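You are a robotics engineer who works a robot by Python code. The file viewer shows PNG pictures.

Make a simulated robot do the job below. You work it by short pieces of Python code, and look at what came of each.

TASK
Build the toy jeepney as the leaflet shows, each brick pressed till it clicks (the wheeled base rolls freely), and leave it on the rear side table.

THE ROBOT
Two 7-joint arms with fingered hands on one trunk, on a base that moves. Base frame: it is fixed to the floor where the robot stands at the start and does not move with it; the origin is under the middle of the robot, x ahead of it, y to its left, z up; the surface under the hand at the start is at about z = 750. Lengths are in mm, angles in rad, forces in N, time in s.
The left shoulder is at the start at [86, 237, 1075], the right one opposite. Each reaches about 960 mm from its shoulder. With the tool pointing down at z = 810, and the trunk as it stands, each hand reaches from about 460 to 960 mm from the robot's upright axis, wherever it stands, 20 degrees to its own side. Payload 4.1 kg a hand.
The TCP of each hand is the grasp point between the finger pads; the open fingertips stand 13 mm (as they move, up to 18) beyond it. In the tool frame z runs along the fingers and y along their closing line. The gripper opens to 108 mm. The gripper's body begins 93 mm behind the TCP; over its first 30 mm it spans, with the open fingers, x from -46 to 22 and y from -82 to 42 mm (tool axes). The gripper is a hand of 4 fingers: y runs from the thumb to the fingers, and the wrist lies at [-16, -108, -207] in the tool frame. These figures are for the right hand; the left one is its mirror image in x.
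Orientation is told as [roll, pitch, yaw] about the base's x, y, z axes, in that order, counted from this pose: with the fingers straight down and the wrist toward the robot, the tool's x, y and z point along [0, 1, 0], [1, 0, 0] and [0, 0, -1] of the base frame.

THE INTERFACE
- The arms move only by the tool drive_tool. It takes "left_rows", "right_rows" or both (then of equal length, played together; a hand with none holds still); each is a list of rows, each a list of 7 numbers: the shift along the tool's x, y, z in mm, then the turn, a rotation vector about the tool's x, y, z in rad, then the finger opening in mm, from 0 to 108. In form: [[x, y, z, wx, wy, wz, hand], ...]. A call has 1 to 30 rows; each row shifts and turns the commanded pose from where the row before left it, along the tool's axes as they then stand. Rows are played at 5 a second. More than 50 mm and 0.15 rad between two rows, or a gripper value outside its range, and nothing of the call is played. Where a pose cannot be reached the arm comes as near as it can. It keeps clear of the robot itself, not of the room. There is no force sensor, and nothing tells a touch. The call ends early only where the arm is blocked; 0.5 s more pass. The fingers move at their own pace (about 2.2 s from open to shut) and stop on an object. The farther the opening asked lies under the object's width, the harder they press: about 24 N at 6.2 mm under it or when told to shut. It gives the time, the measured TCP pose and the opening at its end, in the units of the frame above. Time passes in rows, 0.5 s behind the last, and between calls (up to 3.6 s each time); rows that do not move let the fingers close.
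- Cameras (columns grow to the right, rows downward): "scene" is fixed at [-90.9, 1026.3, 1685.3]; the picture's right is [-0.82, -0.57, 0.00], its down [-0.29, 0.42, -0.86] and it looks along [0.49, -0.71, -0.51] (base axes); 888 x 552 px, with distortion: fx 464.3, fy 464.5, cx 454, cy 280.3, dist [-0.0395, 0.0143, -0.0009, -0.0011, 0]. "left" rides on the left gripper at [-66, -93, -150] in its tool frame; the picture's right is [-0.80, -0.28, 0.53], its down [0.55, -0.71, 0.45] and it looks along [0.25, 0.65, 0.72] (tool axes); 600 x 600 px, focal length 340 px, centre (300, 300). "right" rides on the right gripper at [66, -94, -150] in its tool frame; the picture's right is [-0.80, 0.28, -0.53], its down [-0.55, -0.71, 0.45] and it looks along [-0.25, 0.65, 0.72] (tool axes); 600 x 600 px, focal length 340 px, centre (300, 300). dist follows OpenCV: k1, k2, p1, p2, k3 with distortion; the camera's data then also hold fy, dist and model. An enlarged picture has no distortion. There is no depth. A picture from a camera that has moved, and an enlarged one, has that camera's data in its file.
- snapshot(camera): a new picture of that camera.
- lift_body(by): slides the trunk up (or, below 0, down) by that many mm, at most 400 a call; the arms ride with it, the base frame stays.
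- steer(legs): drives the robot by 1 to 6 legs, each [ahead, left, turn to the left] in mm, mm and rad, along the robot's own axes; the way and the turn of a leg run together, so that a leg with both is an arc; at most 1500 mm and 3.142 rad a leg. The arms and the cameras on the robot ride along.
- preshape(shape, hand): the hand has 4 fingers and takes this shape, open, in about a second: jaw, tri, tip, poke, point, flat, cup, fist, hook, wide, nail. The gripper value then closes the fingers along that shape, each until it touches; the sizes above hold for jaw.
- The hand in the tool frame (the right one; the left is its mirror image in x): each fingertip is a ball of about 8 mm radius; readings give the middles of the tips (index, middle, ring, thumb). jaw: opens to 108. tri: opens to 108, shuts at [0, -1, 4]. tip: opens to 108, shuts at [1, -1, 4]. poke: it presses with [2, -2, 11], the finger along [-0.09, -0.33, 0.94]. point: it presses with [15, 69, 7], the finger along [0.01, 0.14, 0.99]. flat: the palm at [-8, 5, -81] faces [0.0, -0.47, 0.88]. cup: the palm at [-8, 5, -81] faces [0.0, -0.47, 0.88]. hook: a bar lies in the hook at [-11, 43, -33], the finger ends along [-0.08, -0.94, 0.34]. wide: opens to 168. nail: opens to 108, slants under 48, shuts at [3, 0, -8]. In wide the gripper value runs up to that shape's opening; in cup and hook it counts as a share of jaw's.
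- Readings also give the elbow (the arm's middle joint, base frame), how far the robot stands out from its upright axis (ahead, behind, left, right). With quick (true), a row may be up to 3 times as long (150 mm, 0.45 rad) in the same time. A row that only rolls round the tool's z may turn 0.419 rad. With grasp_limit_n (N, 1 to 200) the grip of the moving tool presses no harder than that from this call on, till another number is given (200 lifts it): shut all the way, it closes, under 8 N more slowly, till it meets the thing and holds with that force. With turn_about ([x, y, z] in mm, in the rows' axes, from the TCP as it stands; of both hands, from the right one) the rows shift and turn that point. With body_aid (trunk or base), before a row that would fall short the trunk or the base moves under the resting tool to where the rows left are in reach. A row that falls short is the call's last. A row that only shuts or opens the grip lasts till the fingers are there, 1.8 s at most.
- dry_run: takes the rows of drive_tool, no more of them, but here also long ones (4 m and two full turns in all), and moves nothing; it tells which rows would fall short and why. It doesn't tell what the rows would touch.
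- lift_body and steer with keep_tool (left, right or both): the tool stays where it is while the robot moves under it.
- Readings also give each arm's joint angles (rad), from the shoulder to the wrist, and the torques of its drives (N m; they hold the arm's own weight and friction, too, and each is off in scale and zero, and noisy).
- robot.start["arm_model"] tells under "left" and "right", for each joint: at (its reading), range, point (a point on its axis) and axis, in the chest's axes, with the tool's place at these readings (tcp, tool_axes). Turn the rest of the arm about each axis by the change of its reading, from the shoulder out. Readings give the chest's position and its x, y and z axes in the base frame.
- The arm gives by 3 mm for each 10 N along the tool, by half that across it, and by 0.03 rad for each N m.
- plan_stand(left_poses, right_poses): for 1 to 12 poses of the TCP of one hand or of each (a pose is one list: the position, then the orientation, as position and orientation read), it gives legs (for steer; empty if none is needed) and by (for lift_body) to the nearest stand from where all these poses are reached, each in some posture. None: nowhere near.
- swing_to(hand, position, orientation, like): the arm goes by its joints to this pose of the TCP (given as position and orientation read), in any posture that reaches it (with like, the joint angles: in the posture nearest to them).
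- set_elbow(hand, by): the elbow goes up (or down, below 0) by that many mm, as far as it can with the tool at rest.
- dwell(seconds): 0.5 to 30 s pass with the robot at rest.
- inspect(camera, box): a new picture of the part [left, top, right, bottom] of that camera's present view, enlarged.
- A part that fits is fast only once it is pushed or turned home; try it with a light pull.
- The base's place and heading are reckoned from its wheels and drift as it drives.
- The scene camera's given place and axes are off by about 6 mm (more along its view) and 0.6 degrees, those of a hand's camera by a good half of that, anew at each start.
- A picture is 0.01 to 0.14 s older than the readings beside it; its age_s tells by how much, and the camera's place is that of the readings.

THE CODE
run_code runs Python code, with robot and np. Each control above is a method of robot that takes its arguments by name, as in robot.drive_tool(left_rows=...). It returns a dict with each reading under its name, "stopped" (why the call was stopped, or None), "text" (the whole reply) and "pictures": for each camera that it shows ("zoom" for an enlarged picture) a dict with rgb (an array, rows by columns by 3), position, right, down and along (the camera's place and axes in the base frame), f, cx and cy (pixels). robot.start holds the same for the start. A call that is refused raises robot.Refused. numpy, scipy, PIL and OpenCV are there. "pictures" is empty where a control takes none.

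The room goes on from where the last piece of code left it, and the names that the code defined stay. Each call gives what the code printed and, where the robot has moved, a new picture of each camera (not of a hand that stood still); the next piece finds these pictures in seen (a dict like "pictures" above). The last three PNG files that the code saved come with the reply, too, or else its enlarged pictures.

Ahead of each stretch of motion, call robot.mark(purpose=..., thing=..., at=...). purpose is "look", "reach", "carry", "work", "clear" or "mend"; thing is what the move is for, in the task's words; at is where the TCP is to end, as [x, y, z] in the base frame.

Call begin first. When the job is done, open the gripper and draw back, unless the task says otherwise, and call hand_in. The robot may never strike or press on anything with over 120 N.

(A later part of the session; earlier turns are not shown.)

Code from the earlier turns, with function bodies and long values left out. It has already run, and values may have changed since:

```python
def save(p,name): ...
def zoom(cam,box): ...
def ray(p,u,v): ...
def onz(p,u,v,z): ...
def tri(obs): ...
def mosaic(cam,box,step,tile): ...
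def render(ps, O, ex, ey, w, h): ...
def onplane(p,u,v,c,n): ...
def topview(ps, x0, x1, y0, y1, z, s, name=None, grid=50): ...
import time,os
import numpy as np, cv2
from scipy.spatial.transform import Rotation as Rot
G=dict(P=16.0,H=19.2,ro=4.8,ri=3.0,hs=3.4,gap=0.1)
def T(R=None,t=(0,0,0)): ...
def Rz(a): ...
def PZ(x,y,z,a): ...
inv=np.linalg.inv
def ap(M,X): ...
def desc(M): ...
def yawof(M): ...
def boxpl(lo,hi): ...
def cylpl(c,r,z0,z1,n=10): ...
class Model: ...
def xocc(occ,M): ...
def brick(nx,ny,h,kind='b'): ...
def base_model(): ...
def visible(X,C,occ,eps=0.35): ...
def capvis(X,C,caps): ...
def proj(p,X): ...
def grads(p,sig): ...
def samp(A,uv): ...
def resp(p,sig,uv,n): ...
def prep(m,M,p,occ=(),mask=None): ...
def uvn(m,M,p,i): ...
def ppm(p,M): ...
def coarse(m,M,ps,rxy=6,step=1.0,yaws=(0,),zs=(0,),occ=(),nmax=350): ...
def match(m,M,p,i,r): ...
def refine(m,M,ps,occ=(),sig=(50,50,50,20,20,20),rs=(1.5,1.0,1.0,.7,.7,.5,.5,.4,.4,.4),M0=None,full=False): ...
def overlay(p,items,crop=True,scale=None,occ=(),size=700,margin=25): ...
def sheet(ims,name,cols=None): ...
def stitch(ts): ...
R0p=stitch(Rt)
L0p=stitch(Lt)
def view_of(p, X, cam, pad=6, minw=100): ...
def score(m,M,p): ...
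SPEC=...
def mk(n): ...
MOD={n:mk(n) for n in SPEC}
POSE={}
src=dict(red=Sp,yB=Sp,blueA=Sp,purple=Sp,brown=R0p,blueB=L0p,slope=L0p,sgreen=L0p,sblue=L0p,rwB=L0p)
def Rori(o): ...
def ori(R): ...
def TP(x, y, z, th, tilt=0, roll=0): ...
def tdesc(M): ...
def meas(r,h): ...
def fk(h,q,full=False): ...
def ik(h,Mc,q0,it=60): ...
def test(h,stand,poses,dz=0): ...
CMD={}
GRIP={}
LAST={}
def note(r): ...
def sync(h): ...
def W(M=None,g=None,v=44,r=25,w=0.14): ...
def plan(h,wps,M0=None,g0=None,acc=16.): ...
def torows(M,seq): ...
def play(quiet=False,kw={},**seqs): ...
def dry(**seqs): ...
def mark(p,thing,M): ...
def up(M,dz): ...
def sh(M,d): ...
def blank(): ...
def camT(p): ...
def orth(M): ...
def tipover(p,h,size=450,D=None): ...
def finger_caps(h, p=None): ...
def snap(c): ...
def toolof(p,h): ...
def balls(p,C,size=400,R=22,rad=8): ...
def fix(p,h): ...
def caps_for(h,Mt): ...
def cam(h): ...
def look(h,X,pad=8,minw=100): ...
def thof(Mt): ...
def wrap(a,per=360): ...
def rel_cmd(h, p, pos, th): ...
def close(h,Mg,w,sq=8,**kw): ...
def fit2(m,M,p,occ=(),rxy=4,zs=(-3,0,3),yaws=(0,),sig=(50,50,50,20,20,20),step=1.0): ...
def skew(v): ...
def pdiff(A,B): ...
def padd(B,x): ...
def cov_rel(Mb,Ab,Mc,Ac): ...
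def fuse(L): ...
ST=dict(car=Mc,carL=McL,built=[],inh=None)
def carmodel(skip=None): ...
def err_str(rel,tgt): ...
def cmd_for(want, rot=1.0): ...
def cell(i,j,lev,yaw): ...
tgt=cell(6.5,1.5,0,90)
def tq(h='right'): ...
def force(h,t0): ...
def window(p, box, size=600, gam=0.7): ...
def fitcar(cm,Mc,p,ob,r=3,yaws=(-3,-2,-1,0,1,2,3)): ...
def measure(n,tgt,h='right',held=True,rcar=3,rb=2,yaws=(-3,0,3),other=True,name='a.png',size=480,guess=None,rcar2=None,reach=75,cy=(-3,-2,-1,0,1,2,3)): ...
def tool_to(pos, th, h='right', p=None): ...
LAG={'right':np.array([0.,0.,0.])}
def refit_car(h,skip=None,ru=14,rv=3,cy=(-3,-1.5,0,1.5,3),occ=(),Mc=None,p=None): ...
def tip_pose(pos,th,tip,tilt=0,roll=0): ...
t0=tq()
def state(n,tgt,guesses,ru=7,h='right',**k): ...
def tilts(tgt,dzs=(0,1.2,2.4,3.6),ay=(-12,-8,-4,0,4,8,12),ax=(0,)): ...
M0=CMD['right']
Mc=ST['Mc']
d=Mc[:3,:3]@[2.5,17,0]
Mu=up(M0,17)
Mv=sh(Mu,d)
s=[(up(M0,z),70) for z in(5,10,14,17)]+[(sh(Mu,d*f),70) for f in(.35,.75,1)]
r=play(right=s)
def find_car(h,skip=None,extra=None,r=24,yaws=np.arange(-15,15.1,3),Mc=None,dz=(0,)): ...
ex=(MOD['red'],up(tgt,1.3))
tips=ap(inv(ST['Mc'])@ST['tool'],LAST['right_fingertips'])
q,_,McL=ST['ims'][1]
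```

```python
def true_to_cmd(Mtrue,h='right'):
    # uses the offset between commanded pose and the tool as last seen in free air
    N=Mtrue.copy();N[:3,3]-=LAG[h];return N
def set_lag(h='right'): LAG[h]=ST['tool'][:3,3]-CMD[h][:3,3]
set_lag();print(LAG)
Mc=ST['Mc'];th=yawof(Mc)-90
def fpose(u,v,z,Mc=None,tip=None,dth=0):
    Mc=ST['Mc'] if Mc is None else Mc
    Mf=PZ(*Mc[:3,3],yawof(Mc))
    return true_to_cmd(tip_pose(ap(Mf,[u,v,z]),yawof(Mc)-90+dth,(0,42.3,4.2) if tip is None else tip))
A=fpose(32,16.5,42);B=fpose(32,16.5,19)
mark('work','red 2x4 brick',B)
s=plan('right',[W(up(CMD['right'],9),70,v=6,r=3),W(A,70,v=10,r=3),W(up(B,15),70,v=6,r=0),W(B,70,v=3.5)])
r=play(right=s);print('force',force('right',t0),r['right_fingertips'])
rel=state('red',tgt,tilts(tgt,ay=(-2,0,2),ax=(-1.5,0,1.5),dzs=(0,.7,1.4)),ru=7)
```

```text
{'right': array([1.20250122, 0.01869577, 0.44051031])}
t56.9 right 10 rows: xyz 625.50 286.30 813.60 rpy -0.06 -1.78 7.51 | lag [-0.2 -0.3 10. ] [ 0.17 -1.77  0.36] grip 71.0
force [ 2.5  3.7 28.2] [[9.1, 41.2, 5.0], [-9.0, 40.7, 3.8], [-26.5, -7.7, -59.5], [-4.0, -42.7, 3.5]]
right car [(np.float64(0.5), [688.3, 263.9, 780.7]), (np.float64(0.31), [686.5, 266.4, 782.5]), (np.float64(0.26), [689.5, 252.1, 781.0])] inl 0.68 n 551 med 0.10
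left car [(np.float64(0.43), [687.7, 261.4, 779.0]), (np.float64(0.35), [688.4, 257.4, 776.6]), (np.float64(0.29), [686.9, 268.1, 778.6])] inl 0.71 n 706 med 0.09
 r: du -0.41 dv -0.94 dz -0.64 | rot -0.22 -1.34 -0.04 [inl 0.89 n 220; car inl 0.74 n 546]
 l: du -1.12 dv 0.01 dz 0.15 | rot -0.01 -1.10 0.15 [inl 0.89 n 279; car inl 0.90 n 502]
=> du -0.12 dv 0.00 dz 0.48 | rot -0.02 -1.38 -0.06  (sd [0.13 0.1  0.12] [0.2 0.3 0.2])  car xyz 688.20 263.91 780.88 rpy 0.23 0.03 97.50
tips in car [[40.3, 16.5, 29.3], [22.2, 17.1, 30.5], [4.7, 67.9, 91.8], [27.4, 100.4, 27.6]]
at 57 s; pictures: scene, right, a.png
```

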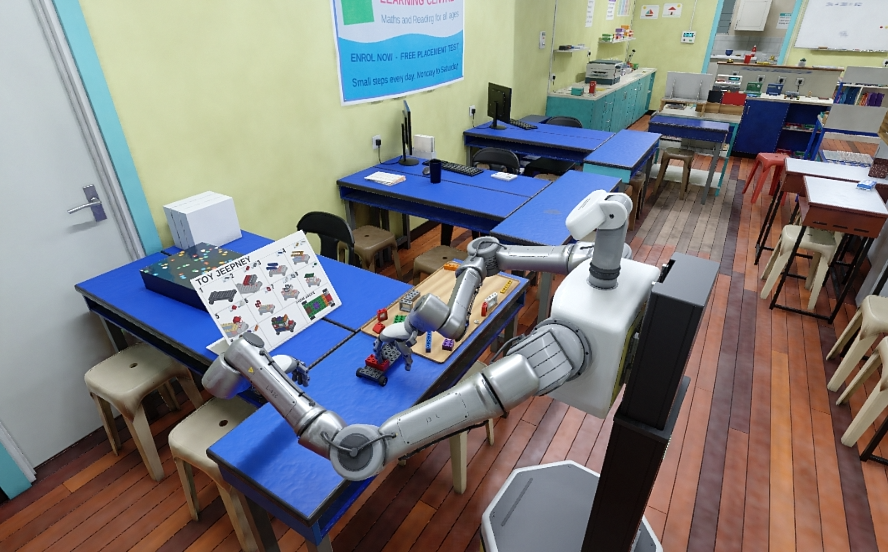

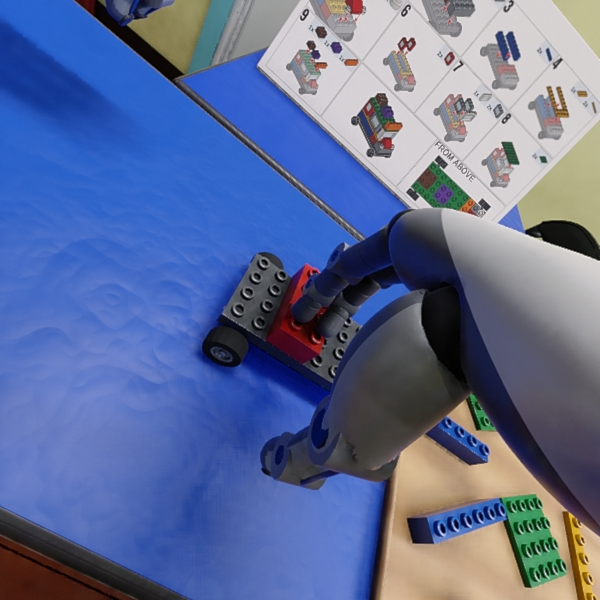

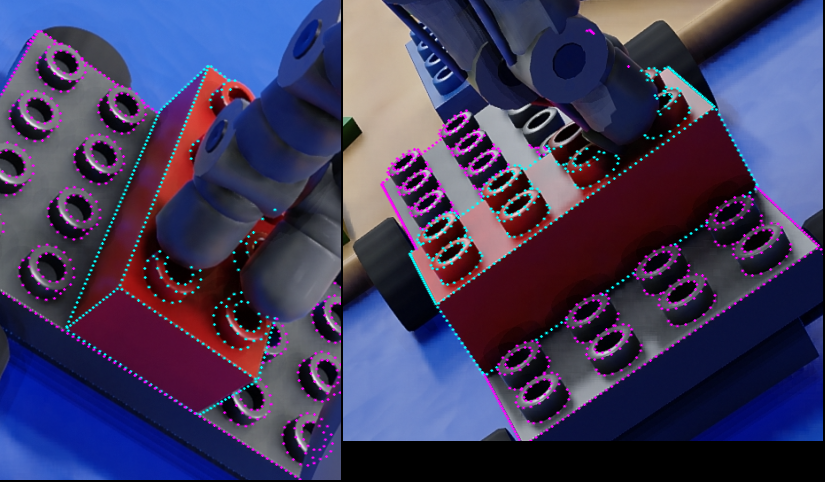

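```python
def elev(h,Mc,O,ex,ez,w,hh,s=0.08,gam=0.55,p=None):
    # flat picture of an upright face of the car: O its top left corner in the car frame
    ex=np.array(ex,float);ez=np.array(ez,float);O=np.array(O,float)
    X=ap(Mc,[O,O+ex*w,O-ez*hh,O+ex*w-ez*hh])
    if p is None: p=look(h,X,3)
    im=render([p],ap(Mc,O),Mc[:3,:3]@ex*s,-Mc[:3,:3]@ez*s,int(w/s),int(hh/s))
    im=im/max(np.percentile(im,97),1);return (255*np.clip(im,0,1)**gam).astype(np.uint8)
a=elev('right',ST['car'],(56,31.9,24),(-1,0,0),(0,0,1),48,36)
b=elev('left',ST['carL'],(47.9,-36,24),(0,1,0),(0,0,1),72,36)
sheet([a,b],'a.png')
```

```text
at 57 s; pictures: a.png
```

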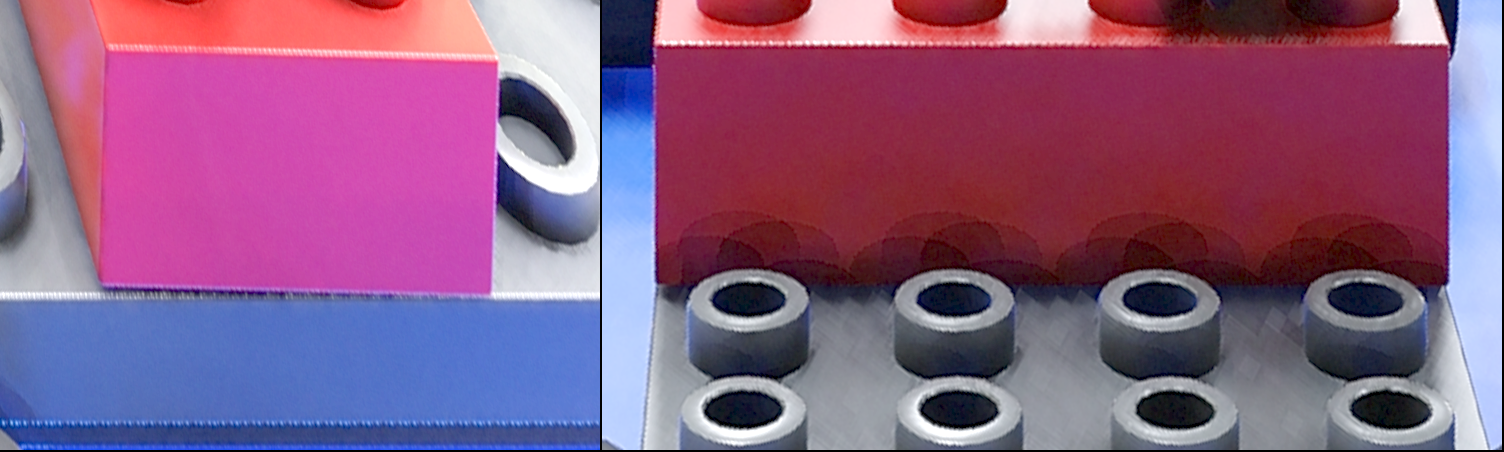

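```python
G['gap']=0.3
MOD={n:mk(n) for n in SPEC}
def base_model():
    P=G['P'];m=Model();a=5*P-G.get('bgap',0.1);b=2*P-G.get('bgap',0.1)
    c=[(-a,-b),(a,-b),(a,b),(-a,b)]
    m.poly([(*p,0) for p in c],1.5)
    for p in c: m.line((*p,-9.6),(*p,0))
    m.line((a,-b,-9.6),(a,b,-9.6),.5)
    for y in(-b,b): m.line((-48,y,-9.6),(48,y,-9.6),.5)
    m.occ.append(boxpl((-a,-b,-9.6),(a,b,0)))
    for i in range(10):
        for j in range(4): m.stud((i-4.5)*P,(j-1.5)*P,0)
    return m
M0=CMD['right']
mark('clear','red 2x4 brick',up(M0,24))
r=play(right=plan('right',[W(up(M0,24),70,v=6)]))
rel=state('red',tgt,tilts(tgt,ay=(-1.5,0,1.5),dzs=(0,.5)),ru=7,name=None)
a=elev('right',ST['car'],(56,31.7,24),(-1,0,0),(0,0,1),48,36)
b=elev('left',ST['carL'],(47.7,-36,24),(0,1,0),(0,0,1),72,36)
sheet([a,b],'a.png')
```

```text
t58.4 right 4 rows: xyz 625.60 287.50 826.70 rpy -0.06 -0.11 7.45 | lag [-0.1  0.9 -0.9] [-0.04 -0.12  0.3 ] grip 72.4
right car [(np.float64(0.51), [687.7, 264.4, 780.9]), (np.float64(0.3), [685.2, 267.9, 783.7]), (np.float64(0.28), [688.7, 258.8, 779.9])] inl 0.71 n 654 med 0.12
left car [(np.float64(0.45), [687.9, 260.1, 779.0]), (np.float64(0.45), [687.9, 260.1, 778.9]), (np.float64(0.3), [686.9, 268.0, 778.9])] inl 0.78 n 698 med 0.09
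 r: du 0.25 dv 0.67 dz 0.81 | rot -0.25 0.20 -0.10 [inl 0.89 n 320; car inl 0.75 n 641]
 l: du 1.10 dv -0.07 dz 0.86 | rot -0.18 0.43 0.03 [inl 0.92 n 312; car inl 0.87 n 595]
=> du 0.06 dv 0.08 dz 0.26 | rot -0.33 0.24 -0.03  (sd [0.11 0.09 0.11] [0.2 0.2 0.2])  car xyz 687.76 264.42 780.86 rpy 0.33 -0.02 97.49
tips in car [[40.0, 16.0, 42.2], [19.8, 15.8, 41.7], [3.5, 66.6, 105.8], [26.0, 101.2, 42.6]]
at 58 s; pictures: scene, right, a.png
```

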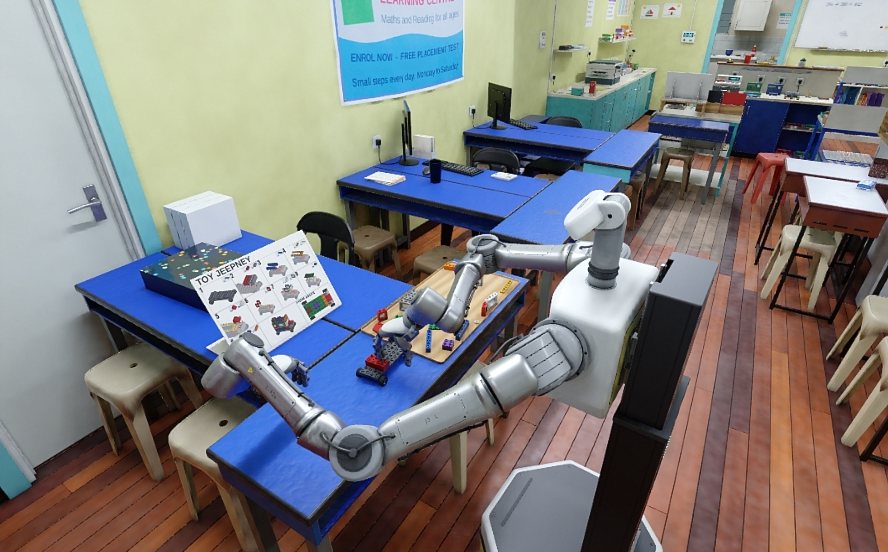

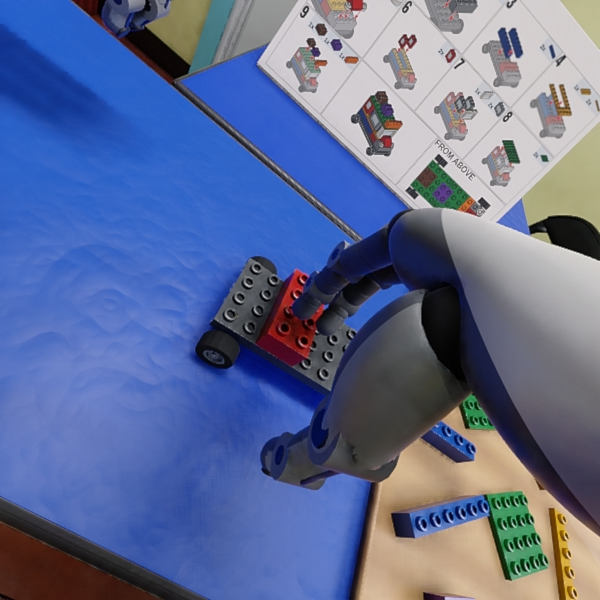

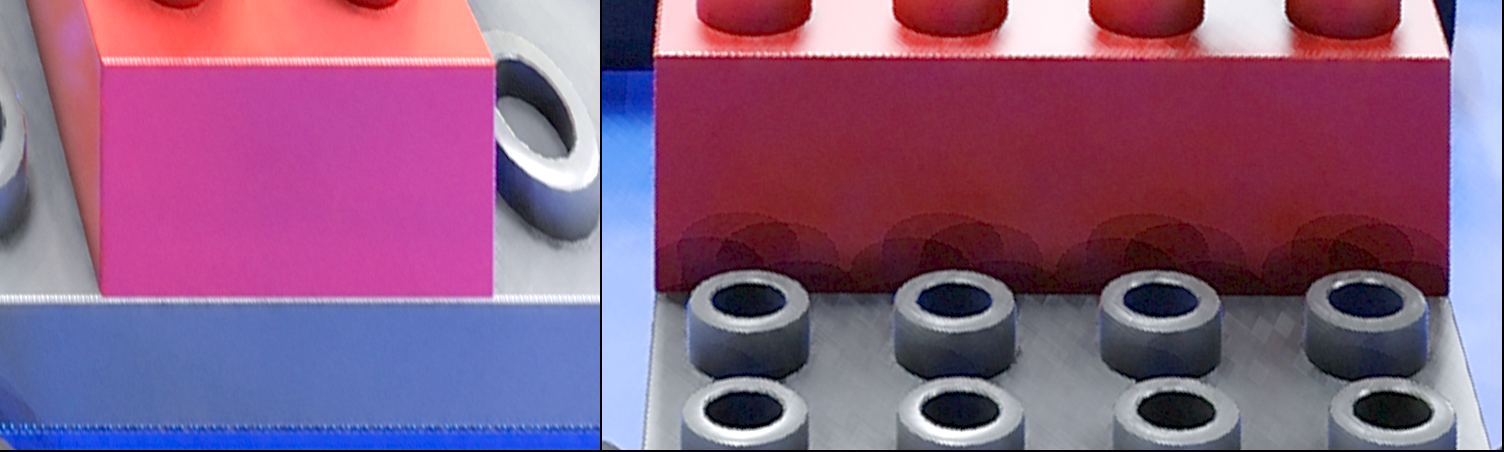

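```python
G['gap']=0.2;G['bgap']=0.2;MOD={n:mk(n) for n in SPEC}
rel=measure('red',tgt,held=False,rb=0,rcar=1,cy=(0,),name=None)
ST['built'].append(('red',tgt))
for n in POSE:
    if n=='red': continue
    p_=src.get(n,R0p);d=(3,4,0) if p_ is R0p else (-2.7,5.3,0) if p_ is L0p else (-5.3,-3.5,0)
    POSE[n]=PZ(POSE[n][0,3]+d[0],POSE[n][1,3]+d[1],752,yawof(POSE[n]))
ZT=752.0
GR={}
def grasp_pose(n,P=None):
    g=GR[n];P=POSE[n] if P is None else P
    Pf=PZ(*P[:3,3],yawof(P));th=g['th'] if SPEC[n][3]=='r' else g['th']+wrap(yawof(P)-g['th'],90)
    off=np.array(g.get('off',(0,0)),float)
    M=TP(0,0,0,th,g.get('tilt',0),g.get('roll',0));M[:3,3]=P[:3,3]+(0,0,g['z'])+Rz(th)@np.array([off[1],off[0],0]);return M
def find_part(n,h='right',rxy=6,yaws=(-4,-2,0,2,4),name='a.png'):
    m=MOD[n];rnd=SPEC[n][3]=='r';p=look(h,ap(POSE[n],m.X),16)
    M,sc=coarse(m,POSE[n],[p],rxy=rxy,zs=(-2,0,2),yaws=(0,) if rnd else yaws)
    M0=PZ(M[0,3],M[1,3],ZT,yawof(M))
    M,info=refine(m,M,[p],sig=(50,50,1.0,.5,.5,.01 if rnd else 20),M0=M0)
    print(n,desc(M),info,'moved',np.round(M[:3,3]-POSE[n][:3,3],1));POSE[n]=M;ST['pp']=p
    ST['pim']=overlay(p,[(m,M)],size=420,margin=int(20*ppm(p,M)))
    if name: sheet([ST['pim']],name)
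    return float(info.split()[1])
def approach(n,h='right',via=(),zfly=850,pre=32,name='a.png',rxy=6):
    g=GR[n];Mg=grasp_pose(n);Mpre=up(Mg,pre);M0=CMD[h]
    mark('reach',g['name'],Mg)
    wps=list(via)
    if not wps and M0[2,3]<zfly-3: wps.append(W(up(M0,zfly-M0[2,3]),r=25,v=30))
    wps+=[W(up(Mpre,max(zfly-Mpre[2,3],12)),g['open'],r=25),W(Mpre,g['open'],v=24)]
    s=plan(h,wps);d=dry(**{h:s}).split('\n')[0]
    if not d.startswith('every'): print(dry(**{h:s}));raise RuntimeError('reach')
    play(**{h:s});return find_part(n,h,name=name,rxy=rxy)
GR['grey']=dict(name='grey 2x4 brick',th=-85,z=17,w=63.6,open=74,sq=7)
print(tdesc(grasp_pose('grey')))
approach('grey')
```

```text
r: du -0.22 dv -0.46 dz -0.44 | rot -0.33 0.19 -0.09 [inl 0.87 n 247; car inl 0.74 n 639]
 l: du -0.92 dv 0.01 dz -0.08 | rot -0.21 0.36 0.00 [inl 0.92 n 309; car inl 0.87 n 592]
=> du -0.09 dv 0.00 dz 0.22 | rot -0.22 0.19 -0.09  (sd [0.14 0.09 0.11] [0.2 0.3 0.2])  car xyz 687.47 264.52 781.19 rpy 0.26 -0.07 97.52
xyz 858.99 -77.14 769.00 rpy 0.00 0.00 -84.73
t62.0 right 16 rows: xyz 858.40 -77.50 800.50 rpy -0.06 -0.11 -84.51 | lag [-0.6 -0.4 -0.5] [-0.12  0.05  0.22] grip 75.5
grey xyz 857.00 -77.61 752.86 rpy -0.03 0.17 -84.58 inl 0.94 n 385 med 0.06 moved [-2.  -0.5  0.9]
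at 62 s; pictures: scene, right, a.png
```

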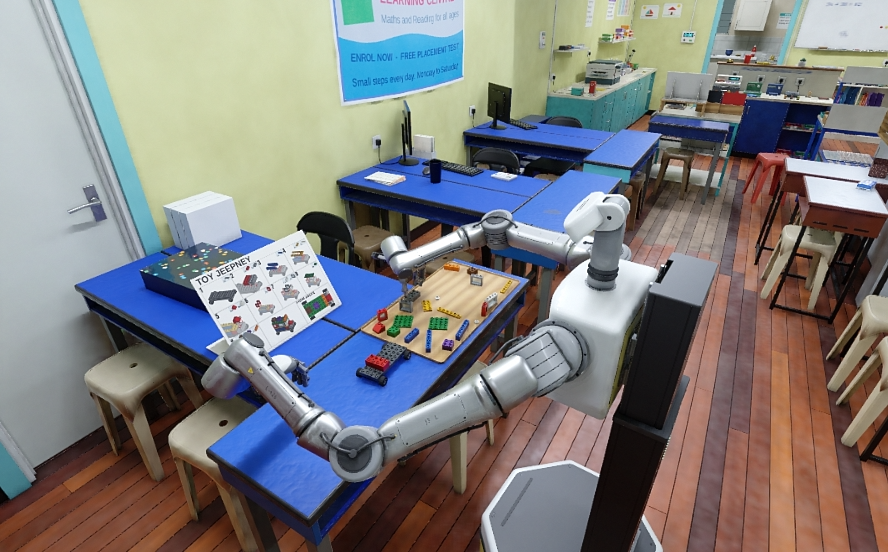

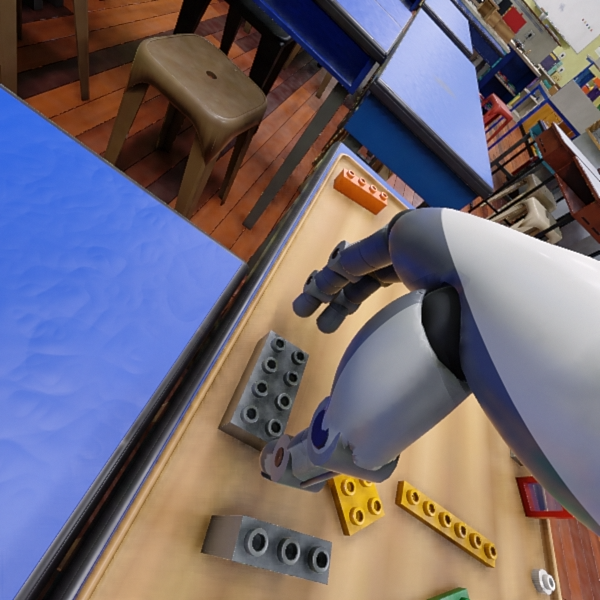

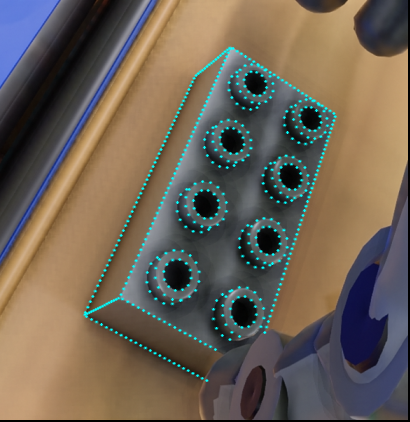

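```python
def hand_balls(Mt,w,shape='tri',sx=1):
    y=w/2+8;B=[]
    for x in((9.3,-9.7) if shape=='tri' else (1,)):
        a=np.array([x*sx,y,4.2]);sl=7.5+max(0,(70-w))*0.05;b=a+(0,sl,-12);c=b+(0,3+max(0,70-w)*0.16,-20)
        B+=[(a,8),((a+b)/2,8),(b,9.5),((b+c)/2,9),(c,11)]
    a=np.array([(1-w*0.075)*sx,-y,3]);b=a+(-1*sx,-4-max(0,70-w)*.08,-20);c=b+(-2*sx,1-max(0,70-w)*.15,-22)
    B+=[(a,8.5),((a+b)/2,9),(b,10.5),((b+c)/2,11),(c,13)]
    return [(ap(Mt,c),r) for c,r in B]
USED={'red'}
def clearance(Mt,w,skip=(),shape='tri',sx=1):
    out=[]
    for n,P in POSE.items():
        if n in USED or n in skip: continue
        a=np.array(MOD[n].size);lo=np.array([-a[0]/2,-a[1]/2,0]);hi=np.array([a[0]/2,a[1]/2,a[2]+3])
        d=min(np.linalg.norm(np.maximum(0,np.maximum(lo-x,x-hi)))-r for c,r in hand_balls(Mt,w,shape,sx) for x in[ap(inv(P),c)])
        if d<15: out.append((n,round(float(d),1)))
    return out
def seat_tool(tgt,inh,Mc):
    return PZ(*Mc[:3,3],yawof(Mc))@tgt@inv(inh)
def pick(n,h='right',check=3.0):
    g=GR[n];p=ST['pp'];Mg=grasp_pose(n);cl=clearance(Mg,g['open'],(n,),g.get('shape','tri'),1 if h=='right' else -1);print('clearance',cl)
    if any(d<check for _,d in cl): raise RuntimeError('tight')
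    Mgc=rel_cmd(h,p,Mg[:3,3],thof(Mg));mark('reach',g['name'],Mgc)
    gw=g['w']-g['sq'];s=plan(h,[W(Mgc,g['open'],v=16)])
    r=play(**{h:s+[(Mgc,(g['open']+gw)/2+1),(Mgc,gw),(Mgc,gw)]},kw=g.get('kw',{}))
    ST['inh']=inv(Mg)@PZ(*POSE[n][:3,3],yawof(POSE[n]));USED.add(n)
def sym_target(n,tgt,thp):
    # the one of the part's equivalent poses that needs the hand heading nearest thp (degrees from the car's cross direction)
    nx,ny,_,k=SPEC[n][:4];steps=[0] if k=='s' else (0,90,180,270) if nx==ny else (0,180)
    if k=='r':
        a=thof(tgt@inv(ST['inh']))+90-thp;return tgt@T(Rz(-a))
    return min([tgt@T(Rz(a)) for a in steps],key=lambda M:abs(wrap(thof(M@inv(ST['inh']))+90-thp)))
def carry(n,tgt,h='right',thp=0,hover=11,zfly=None,lift=None,**mk):
    g=GR[n];tgt=sym_target(n,tgt,thp);ST['tgt']=tgt;Mh=up(seat_tool(tgt,ST['inh'],ST['car']),hover)
    top=max([M[2,3]+MOD[k].size[2] for k,M in ST['built']])+ST['car'][2,3]+4
    zb=max(ZT+43+12,top+12)+g['z'];zfly=zfly or max(zb,Mh[2,3]+14)
    M0=CMD[h];mark('carry',g['name'],Mh)
    s=plan(h,[W(up(M0,min(zfly,ZT+58+g['z']+25)-M0[2,3]),r=18,v=26),W(up(Mh,zfly-Mh[2,3]),r=14),W(Mh,v=12)])
    d=dry(**{h:s})
    if not d.startswith('every'): print(d);raise RuntimeError('reach')
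    play(**{h:s});rel=measure(n,tgt,h=h,**mk);set_lag(h);return rel
find_part('gwB',name=None);ST['pp']=look('right',ap(POSE['grey'],MOD['grey'].X))
pick('grey')
rel=carry('grey',cell(8.5,1.5,0,90),hover=14)
```

```text
gwB xyz 824.98 -5.13 753.51 rpy 0.32 -0.01 11.89 inl 0.91 n 302 med 0.05 moved [-2.3 -0.5  1.5]
clearance [('gwB', 9.5)]
t64.9 right 6 rows: xyz 858.90 -76.50 772.70 rpy 0.06 -0.34 -84.45 | lag [-0.7 -0.3  2.8] [-0.34 -0.09  0.39] grip 55.7
t68.6 right 17 rows: xyz 678.90 328.90 810.60 rpy 0.06 0.23 7.85 | lag [-0.2  0.9 -1.6] [0.03 0.23 0.33] grip 55.4
 r: du 0.72 dv 3.94 dz 17.51 | rot -0.72 3.08 2.22 [inl 0.93 n 314; car inl 0.65 n 259]
 l: du -0.73 dv 4.17 dz 18.20 | rot -0.79 2.81 2.36 [inl 0.26 n 327; car inl 0.81 n 609]
=> du 0.92 dv 4.27 dz 18.77 | rot -0.77 2.58 2.36  (sd [0.18 0.17 0.19] [0.4 0.3 0.2])  car xyz 689.27 262.66 777.56 rpy 1.75 0.67 97.39
   in hand xyz -1.90 -1.75 17.49 rpy 176.72 -0.91 88.00
at 69 s; pictures: scene, right, a.png
```

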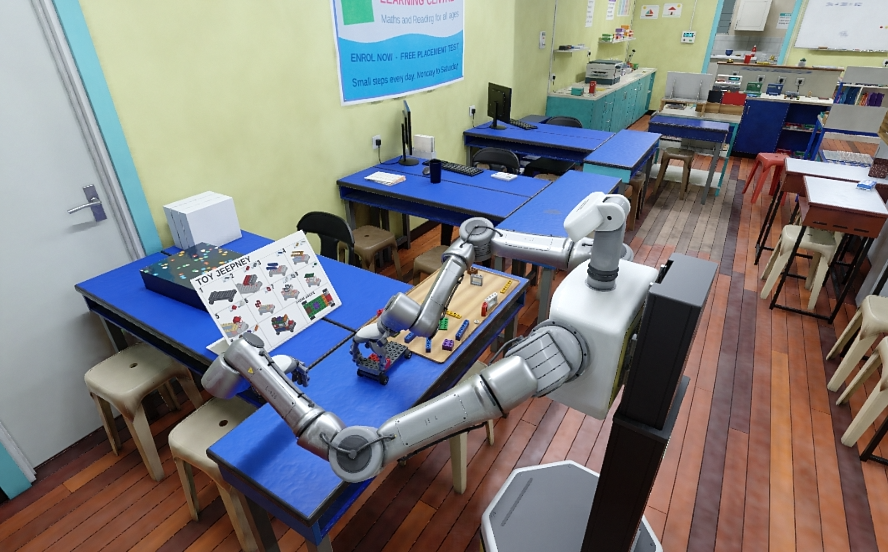

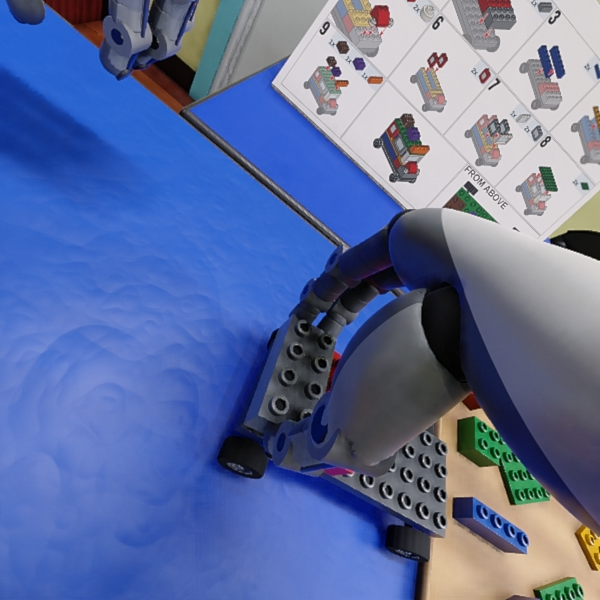

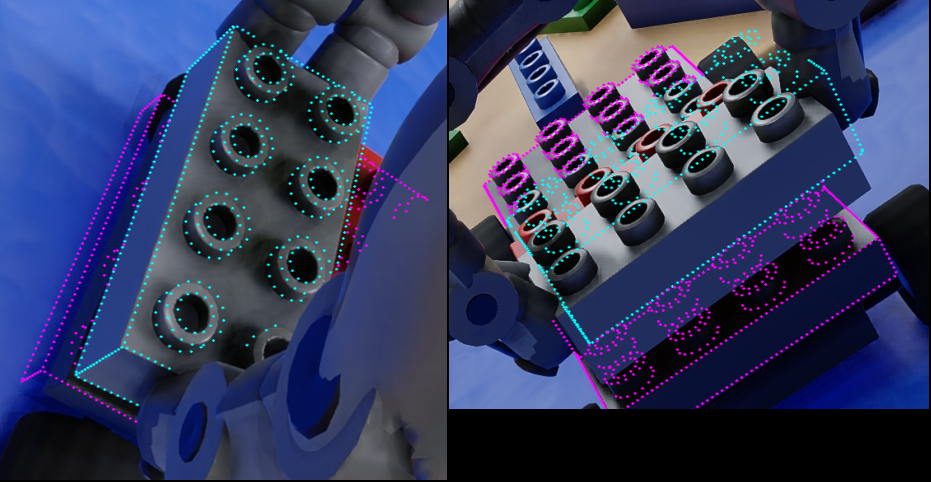

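```python
_mk=np.zeros((600,600),np.uint8)
cv2.fillPoly(_mk,[np.array([(318,405),(331,362),(356,322),(392,293),(385,250),(388,218),(408,204),(447,204),(600,250),(600,552),(542,499),(468,398),(414,444),(398,478),(340,482),(316,450)])],1)
MASK={'right':_mk,'left':_mk[:,::-1].copy()}
def prep(m,M,p,occ=(),mask=None):
    X=ap(M,m.X);uv=proj(p,X);H,W_=p['rgb'].shape[:2]
    ok=(uv[:,0]>4)&(uv[:,0]<W_-4)&(uv[:,1]>4)&(uv[:,1]<H-4)&((X-p['position'])@p['along']>20)
    if p.get('h') in MASK:
        k=339.5/p['f'];u=np.clip((uv[:,0]-p['cx'])*k+300,0,599).astype(int);v=np.clip((uv[:,1]-p['cy'])*k+300,0,599).astype(int)
        ok&=MASK[p['h']][v,u]==0
    i=np.where(ok)[0]
    if len(i) and p.get('caps'): i=i[capvis(X[i],p['position'],p['caps'])]
    if len(i): i=i[visible(m.X[i],ap(inv(M),p['position']),m.occ)]
    if len(occ) and len(i): i=i[visible(X[i],p['position'],occ)]
    return i
def looks(h,X,w=150,pad=7,nmin=25,nmax=4):
    c=cam(h);uv=proj(c,X);ok=(uv>2).all(1)&(uv<598).all(1);uv=uv[ok];uv=uv[MASK[h][uv[:,1].astype(int),uv[:,0].astype(int)]==0];out=[]
    ext=(uv.max(0)-uv.min(0)).max()+2*pad
    if ext<=w+25: w=int(max(100,ext))
    while len(uv)>=nmin and len(out)<nmax:
        xs=np.clip(np.linspace(uv[:,0].min()-pad,max(uv[:,0].min()-pad,uv[:,0].max()+pad-w),7),0,600-w);ys=np.clip(np.linspace(uv[:,1].min()-pad,max(uv[:,1].min()-pad,uv[:,1].max()+pad-w),7),0,600-w)
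        ins=lambda x,y:(uv[:,0]>=x+pad-1)&(uv[:,0]<=x+w-pad+1)&(uv[:,1]>=y+pad-1)&(uv[:,1]<=y+w-pad+1)
        x,y=max([(x,y) for x in xs for y in ys],key=lambda b:ins(*b).sum());k=ins(x,y)
        if k.sum()<nmin: break
        p=fix(zoom(h,[int(x),int(y),int(x)+w,int(y)+w]),h);p['caps']=caps_for(h,p['tool']);p['h']=h;out.append(p);uv=uv[~k]
    return out
def scores(m,M,ps,occ=()):
    a=b=0
    for p in ps:
        i=prep(m,M,p,occ)
        if len(i)<5: continue
        X,uv,n=uvn(m,M,p,i);r=resp(p,1.,uv,n);a+=((r/(r+8))*m.W[i]).sum();b+=m.W[i].sum()
    return a/max(b,1e-9)
LEVEL={'right':(780.8,.38,.12),'left':(778.3,-.22,.05)}
def levelled(Mc,h):
    z,ro,pi=LEVEL[h];return T(Rot.from_euler('xyz',[ro,pi,yawof(Mc)],degrees=True).as_matrix(),(Mc[0,3],Mc[1,3],z))
def fitcar(cm,Mc,ps,ob,h,r=4,yaws=(-2,-1,0,1,2),ru=0):
    M0=levelled(Mc,h);c=[]
    for du in ([0] if not ru else np.arange(-ru,ru+.1,2*r)):
        M,sc=coarse(cm,M0@T(t=(du,0,0)),ps,rxy=r,zs=(-1.5,0,1.5),occ=ob,yaws=yaws,nmax=160);c.append((sc,M))
    c.sort(key=lambda b:-b[0]);res=[]
    for sc,M in c[:2]:
        M,_=refine(cm,M,ps,occ=ob,rs=(1.5,1,1,.7),sig=(50,50,2,.5,.5,20),M0=levelled(M,h));res.append((scores(cm,M,ps,ob) if len(c)>1 else 1,M))
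    M=max(res,key=lambda b:b[0])[1]
    return refine(cm,M,ps,occ=ob,full=True,rs=(1,.7,.7,.5,.5,.4,.4),sig=(50,50,2,.5,.5,20),M0=levelled(M,h))
def inl(s): return float(s.split()[1])
def measure(n,tgt,h='right',held=True,rcar=4,ru=0,yaws=(-3,0,3),name='a.png',size=440,guesses=None,cy=(-2,-1,0,1,2),quiet=False):
    o='left' if h=='right' else 'right';key={'right':'car','left':'carL'};m=MOD[n];cm=carmodel(n);rnd=SPEC[n][3]=='r'
    sg=(50,50,50,20,20,.01 if rnd else 20);hs=(h,o);PS={};PB={};MC={};AC={};IC={};MB={}
    if held:
        Mb=cam(h)['tool']@ST['inh'];PB[h]=look(h,ap(Mb,m.X),12)
        Mb,_=coarse(m,Mb,[PB[h]],rxy=3,zs=np.arange(-4,4.1,1.),yaws=(0,) if rnd else yaws)
        Mb,_=refine(m,Mb,[PB[h]],rs=(1.5,1,1,.7,.7,.5),sig=sg);rel0=inv(levelled(ST[key[h]],h))@Mb
    else: rel0=tgt if guesses is None else guesses[0]
    for k in hs:
        Mc=ST[key[k]];ob=xocc(m.occ,(Mb if held and k==h else Mc@rel0));c=cam(k);c['h']=k
        X=ap(Mc,cm.X[prep(cm,Mc,c,ob)]);PS[k]=looks(k,X,pad=7+ru)
        if k==o:
            Xf=Mc@inv(MC[h])@T(t=MC[h][:3,3]-Mprev[:3,3]) if False else None
            for q in PS[k]: q['own']=q['caps'];q['caps']=q['own']+[(ap(Mc@inv(Mprev),c_),r_) for c_,r_ in PS[h][0]['caps']]
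        else: Mprev=Mc
        MC[k],IC[k],sd,AC[k]=fitcar(cm,Mc,PS[k],ob,k,rcar,cy,ru);ST[key[k]]=MC[k]
        if held and k==h: rel0=inv(MC[h])@Mb
    for k in hs:
        if k not in PB: PB[k]=look(k,ap(MC[k]@rel0,m.X),12)
    PB[o]['caps']=PB[o]['caps']+[(ap(MC[o]@inv(MC[h]),c_),r_) for c_,r_ in PB[h]['caps']]
    OC={k:xocc(cm.occ,MC[k]) for k in hs}
    if not held and guesses is not None:
        I={k:prep(m,MC[k]@rel0,PB[k],OC[k]) for k in hs}
        def sc(g):
            a=0
            for k in hs:
                if len(I[k])>5: X,uv,nn=uvn(m,MC[k]@g,PB[k],I[k]);r=resp(PB[k],1.5,uv,nn);a+=(r/(r+8))@m.W[I[k]]
            return a
        rel0=max(guesses,key=sc)
    L=[];txt=[]
    for k in hs:
        M=MC[k]@(rel0 if not L else L[0][0])
        if len(prep(m,M,PB[k],OC[k]))<25: continue
        if k==o or not held: M,_=coarse(m,M,[PB[k]],rxy=1.5 if held else 1,zs=np.arange(-1.5,1.6,.5) if held else (-.5,0,.5),step=.5,occ=OC[k])
        M,ib,sd,Ab=refine(m,M,[PB[k]],occ=OC[k],full=True,sig=sg if k==h else (2,2,2,3,3,.01 if rnd else 3),rs=(1,1,.7,.7,.5,.5,.4,.4))
        txt.append(' %s: %s [%s; car %s]'%(k[0],err_str(inv(MC[k])@M,tgt),ib[4:14],IC[k][4:14]))
        if inl(ib)>.5 or not L: L.append((inv(MC[k])@M,cov_rel(M,Ab,MC[k],AC[k])))
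        if k==h: q0=inl(ib)
    rel,S=fuse(L);sd=np.sqrt(np.diag(S));Mc=MC[h]
    print('\n'.join(txt));print('=> %s  (sd %s)  car %.1f %.1f %.1f yaw %.1f'%(err_str(rel,tgt),np.round(sd[:3],2),*Mc[:3,3],yawof(Mc)))
    ST.update(rel=rel,h=h,ims=[(PB[k],None,MC[k]) for k in hs],tool=PB[h]['tool'],Mc=Mc,ok=min(q0,inl(IC[h]),inl(IC[o]))>.55,err=pdiff(rel,tgt))
    if held: ST['inh']=inv(ST['tool'])@Mc@rel;print('   in hand',desc(ST['inh']))
    else: print('   tips',np.round(ap(inv(Mc)@ST['tool'],LAST[h+'_fingertips']),1)[[0,1,3]].tolist())
    ST['sheet']=[overlay(PB[k],[(m,MC[k]@rel),(cm,MC[k])],crop=[0],size=size,margin=int(14*ppm(PB[k],MC[k]@rel))) for k in hs]
    if name: sheet(ST['sheet'],name)
    return rel
ST['car']=PZ(687.5,264.5,780.8,97.5);tgt=ST['tgt']
t=time.time();rel=measure('grey',tgt);set_lag();print(time.time()-t)
```

```text
r: du 1.33 dv 2.32 dz 13.23 | rot 0.42 3.41 2.21 [0.95 n 295; car 0.63 n 457]
 l: du 4.40 dv 1.84 dz 12.32 | rot 0.61 3.84 2.46 [0.94 n 324; car 0.81 n 658]
=> du 0.92 dv 1.93 dz 10.80 | rot 0.93 4.28 1.98  (sd [0.14 0.11 0.14])  car 688.2 262.0 781.5 yaw 97.4
   in hand xyz -2.58 -1.05 21.25 rpy 175.36 -1.44 88.38
8.243382930755615
at 69 s; pictures: a.png
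```

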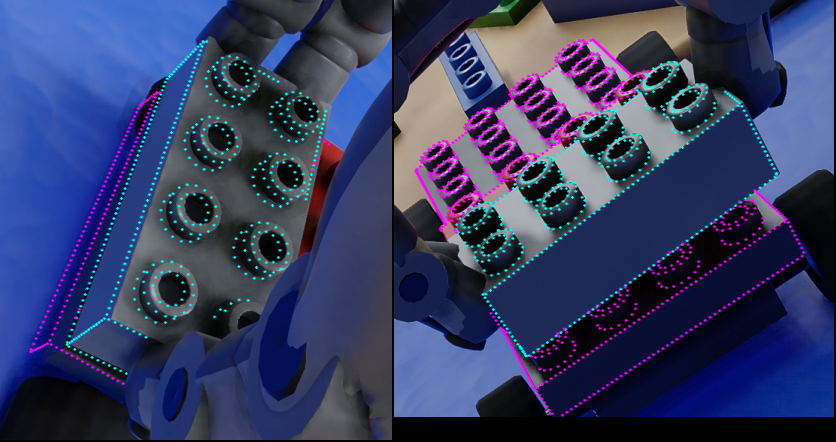

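```python
cm=carmodel('grey');m=MOD['grey']
pR=look('right',ap(ST['car'],cm.X),8);pL=look('left',ap(ST['carL'],cm.X),14)
MbR,_=refine(m,ST['car']@up(tgt,13),[pR]);MbL,_=refine(m,ST['carL']@ST['rel']@np.eye(4),[pL])
print(desc(ST['car']),desc(ST['carL']))
sheet([overlay(pR,[(m,MbR),(cm,ST['car'])],size=850),overlay(pL,[(m,MbL),(cm,ST['carL'])],size=800)],'a.png')
```

```text
xyz 688.23 262.01 781.45 rpy 0.58 0.32 97.44 xyz 688.43 255.67 779.19 rpy -0.28 -0.01 97.22
at 69 s; pictures: a.png
```

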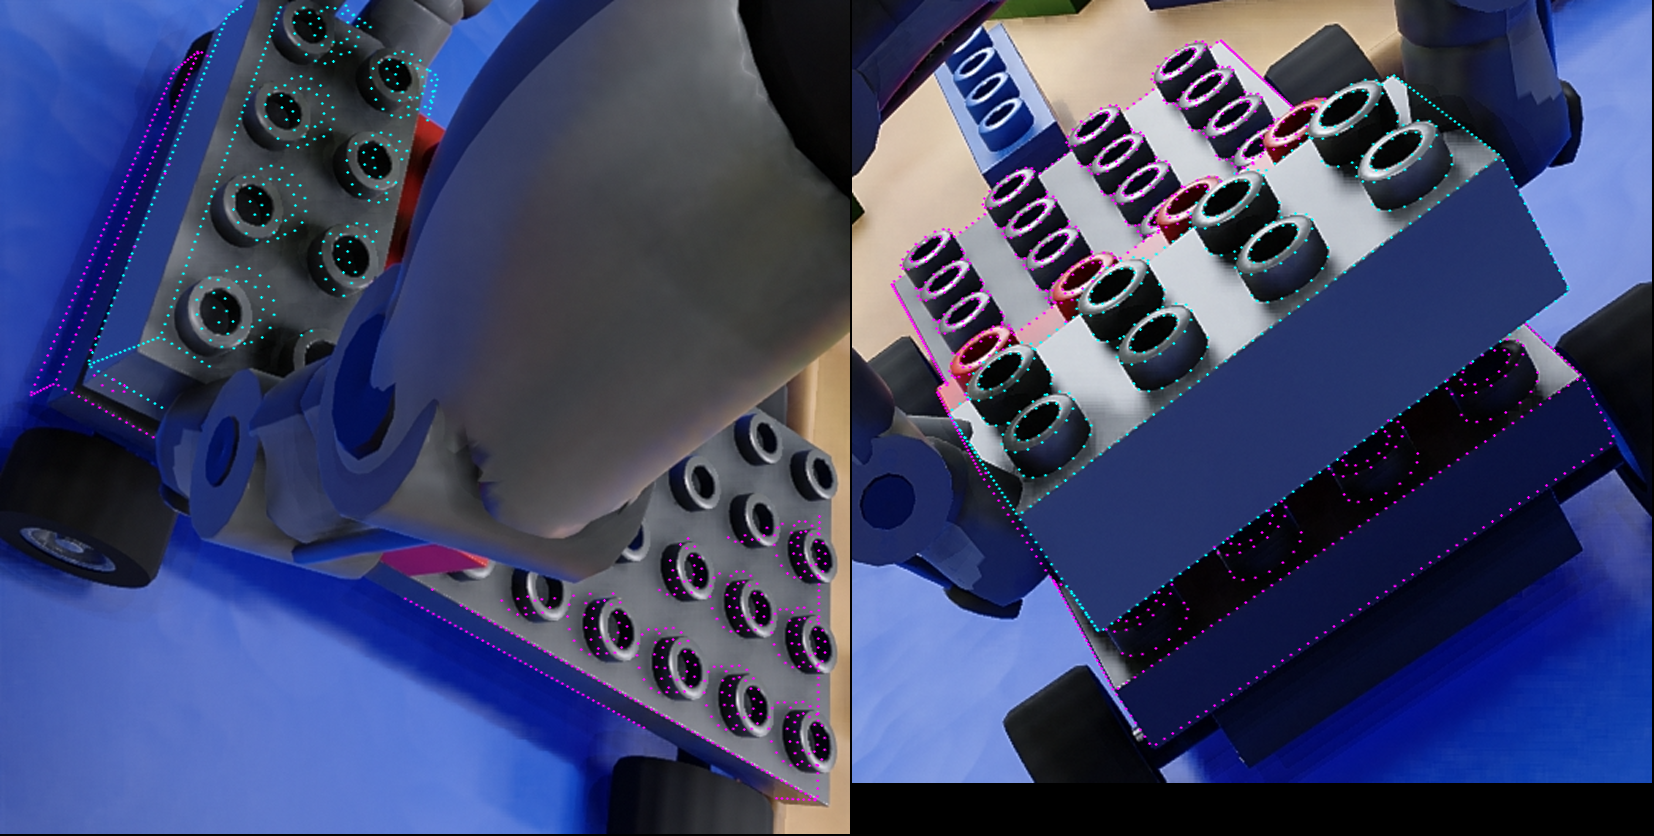

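```python
_fitcar=fitcar
def fitcar(cm,Mc,ps,ob,h,r=4,yaws=(-2,-1,0,1,2),ru=0):
    a=_fitcar(cm,Mc,ps,ob,h,r,yaws,ru)
    if inl(a[1])<0.72:
        b=_fitcar(cm,Mc,ps,ob,h,4,(-3,-1.5,0,1.5,3),ru=8)
        if scores(cm,b[0],ps,ob)>scores(cm,a[0],ps,ob): a=b
    return a
rel=measure('grey',tgt,name=None)
def goto(want,v=5,h=None,rot=1.0,via=None):
    h=h or ST['h'];M1=cmd_for(want,rot);w=[W(M1,v=v)]
    if via is not None: w=[W(cmd_for(via,rot),v=v,r=0)]+w
    return play(**{h:plan(h,w)})
if ST['ok']:
    mark('carry','grey 2x4 brick',cmd_for(up(tgt,3.6)))
    goto(sh(tgt,(0.8,0,6)))
    rel=measure('grey',tgt)
```

```text
r: du 3.80 dv 1.72 dz 11.53 | rot 0.61 3.69 2.09 [0.95 n 295; car 0.95 n 423]
 l: du 4.20 dv 1.99 dz 12.24 | rot 0.84 3.89 2.06 [0.95 n 317; car 0.84 n 659]
=> du 3.95 dv 2.01 dz 12.07 | rot 0.81 3.75 2.06  (sd [0.14 0.11 0.13])  car 688.2 259.6 782.7 yaw 97.6
   in hand xyz -1.98 -1.69 18.31 rpy 176.23 -1.07 88.16
t69.7 right 3 rows: xyz 680.90 323.60 806.40 rpy 3.61 -0.57 5.73 | lag [-0.5 -0.2  0.2] [-0.17  0.17  0.31] grip 55.4
 r: du 0.23 dv -0.49 dz 5.57 | rot -0.29 0.01 0.13 [0.96 n 295; car 0.97 n 445]
 l: du 0.22 dv -0.45 dz 5.73 | rot 0.08 0.56 0.07 [0.92 n 303; car 0.82 n 650]
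=> du 0.21 dv -0.42 dz 5.63 | rot 0.02 0.24 0.07  (sd [0.12 0.11 0.13])  car 688.4 258.9 780.0 yaw 97.5
   in hand xyz -2.13 -1.48 18.78 rpy 176.08 -1.12 88.18
at 70 s; pictures: scene, right, a.png
```

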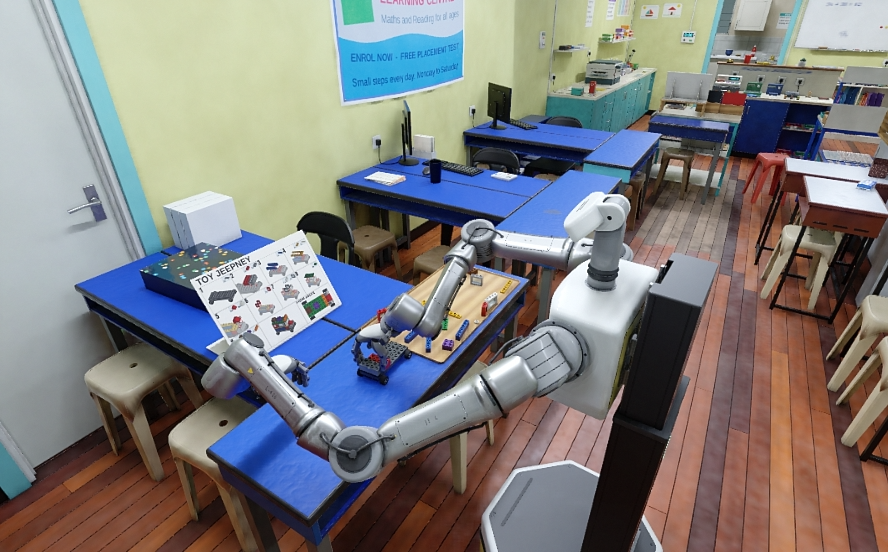

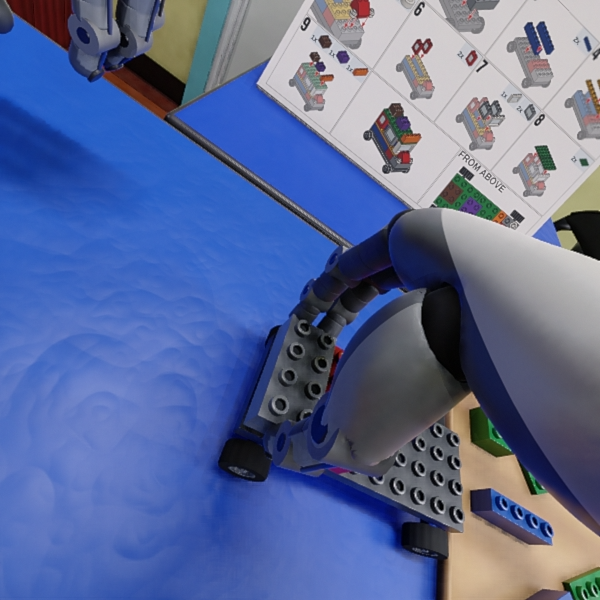

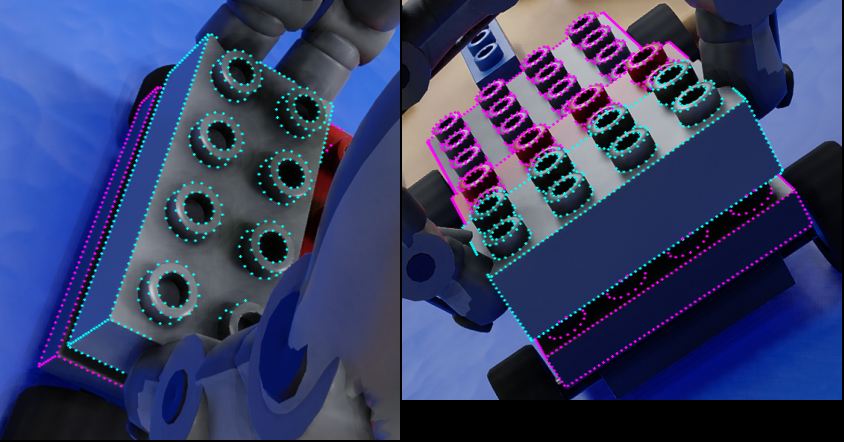

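```python
TIPP=(0,42.3,4.2)
def ztop(n,tgt): return tgt[2,3]+MOD[n].size[2]+4.05+8.2   # height of the fingertip middles when they touch the studs of the seated part
def around(tgt,dzs=(0,1,2,3,3.7),ay=(-8,-4,-2,0,2,4,8),ax=(-2,0,2)):
    L=tilts(tgt,dzs,ay,ax);return [tgt]+L
def seat(n,tgt,h='right',dz=2.2,du=0.0):
    g=GR[n];M1=cmd_for(sh(tgt,(du,0,4.3)));M2=cmd_for(sh(tgt,(du,0,dz)));mark('carry',g['name'],M2)
    gw=GRIP[h];return [(M1,gw),(M2,gw),(M2,gw)],M2
def release_to_press(n,tgt,u,v,h='right',dz=2.2,du=0.,rel_open=None,clear=7,**mk):
    g=GR[n];s,M2=seat(n,tgt,h,dz,du);ro=rel_open or g['w']+8;gw=GRIP[h]
    play(**{h:s},quiet=True)
    A=fpose(u,v,ztop(n,tgt)+3.7+clear);mark('work',g['name'],A)
    s=[(up(M2,.5),(gw+ro)/2),(up(M2,1),ro),(up(M2,1),ro)]
    s+=plan(h,[W(up(M2,A[2,3]+2-M2[2,3]),ro,v=12,r=4),W(A,70,v=22)],M0=s[-1][0],g0=ro)
    play(**{h:s});ST['t0']=tq(h)
    rel=measure(n,tgt,held=False,guesses=[up(tgt,3.7)]+around(tgt),**mk);set_lag(h);return rel
def press(n,tgt,u,v,F=42,h='right',top=None,**mk):
    zt=ztop(n,tgt) if top is None else top;A=fpose(u,v,zt+3.7+2);B=fpose(u,v,zt-F*0.46);mark('work',GR[n]['name'],B)
    play(**{h:plan(h,[W(A,v=8,r=0),W(B,v=4.2)])});print('   force',force(h,ST['t0']))
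    return measure(n,tgt,held=False,guesses=around(tgt),**mk)
rel=release_to_press('grey',tgt,63,1.5)
```

```text
t73.5 right 8 rows: xyz 635.50 313.20 824.90 rpy 0.11 -0.11 7.39 | lag [-1.5 -1.5 -0.5] [ 0.13 -0.1  -0.11] grip 71.1
 r: du 0.03 dv 0.30 dz 3.77 | rot -0.28 -0.05 0.10 [0.97 n 335; car 0.88 n 317]
 l: du -0.59 dv -0.07 dz 3.51 | rot 0.11 0.49 0.26 [0.91 n 334; car 0.76 n 501]
=> du -0.11 dv 0.06 dz 3.52 | rot 0.04 -0.01 0.09  (sd [0.11 0.1  0.13])  car 688.4 259.7 782.0 yaw 97.5
   tips [[69.4, 3.3, 40.0], [49.9, 2.4, 39.8], [55.5, 87.5, 41.0]]
at 74 s; pictures: scene, right, a.png
```

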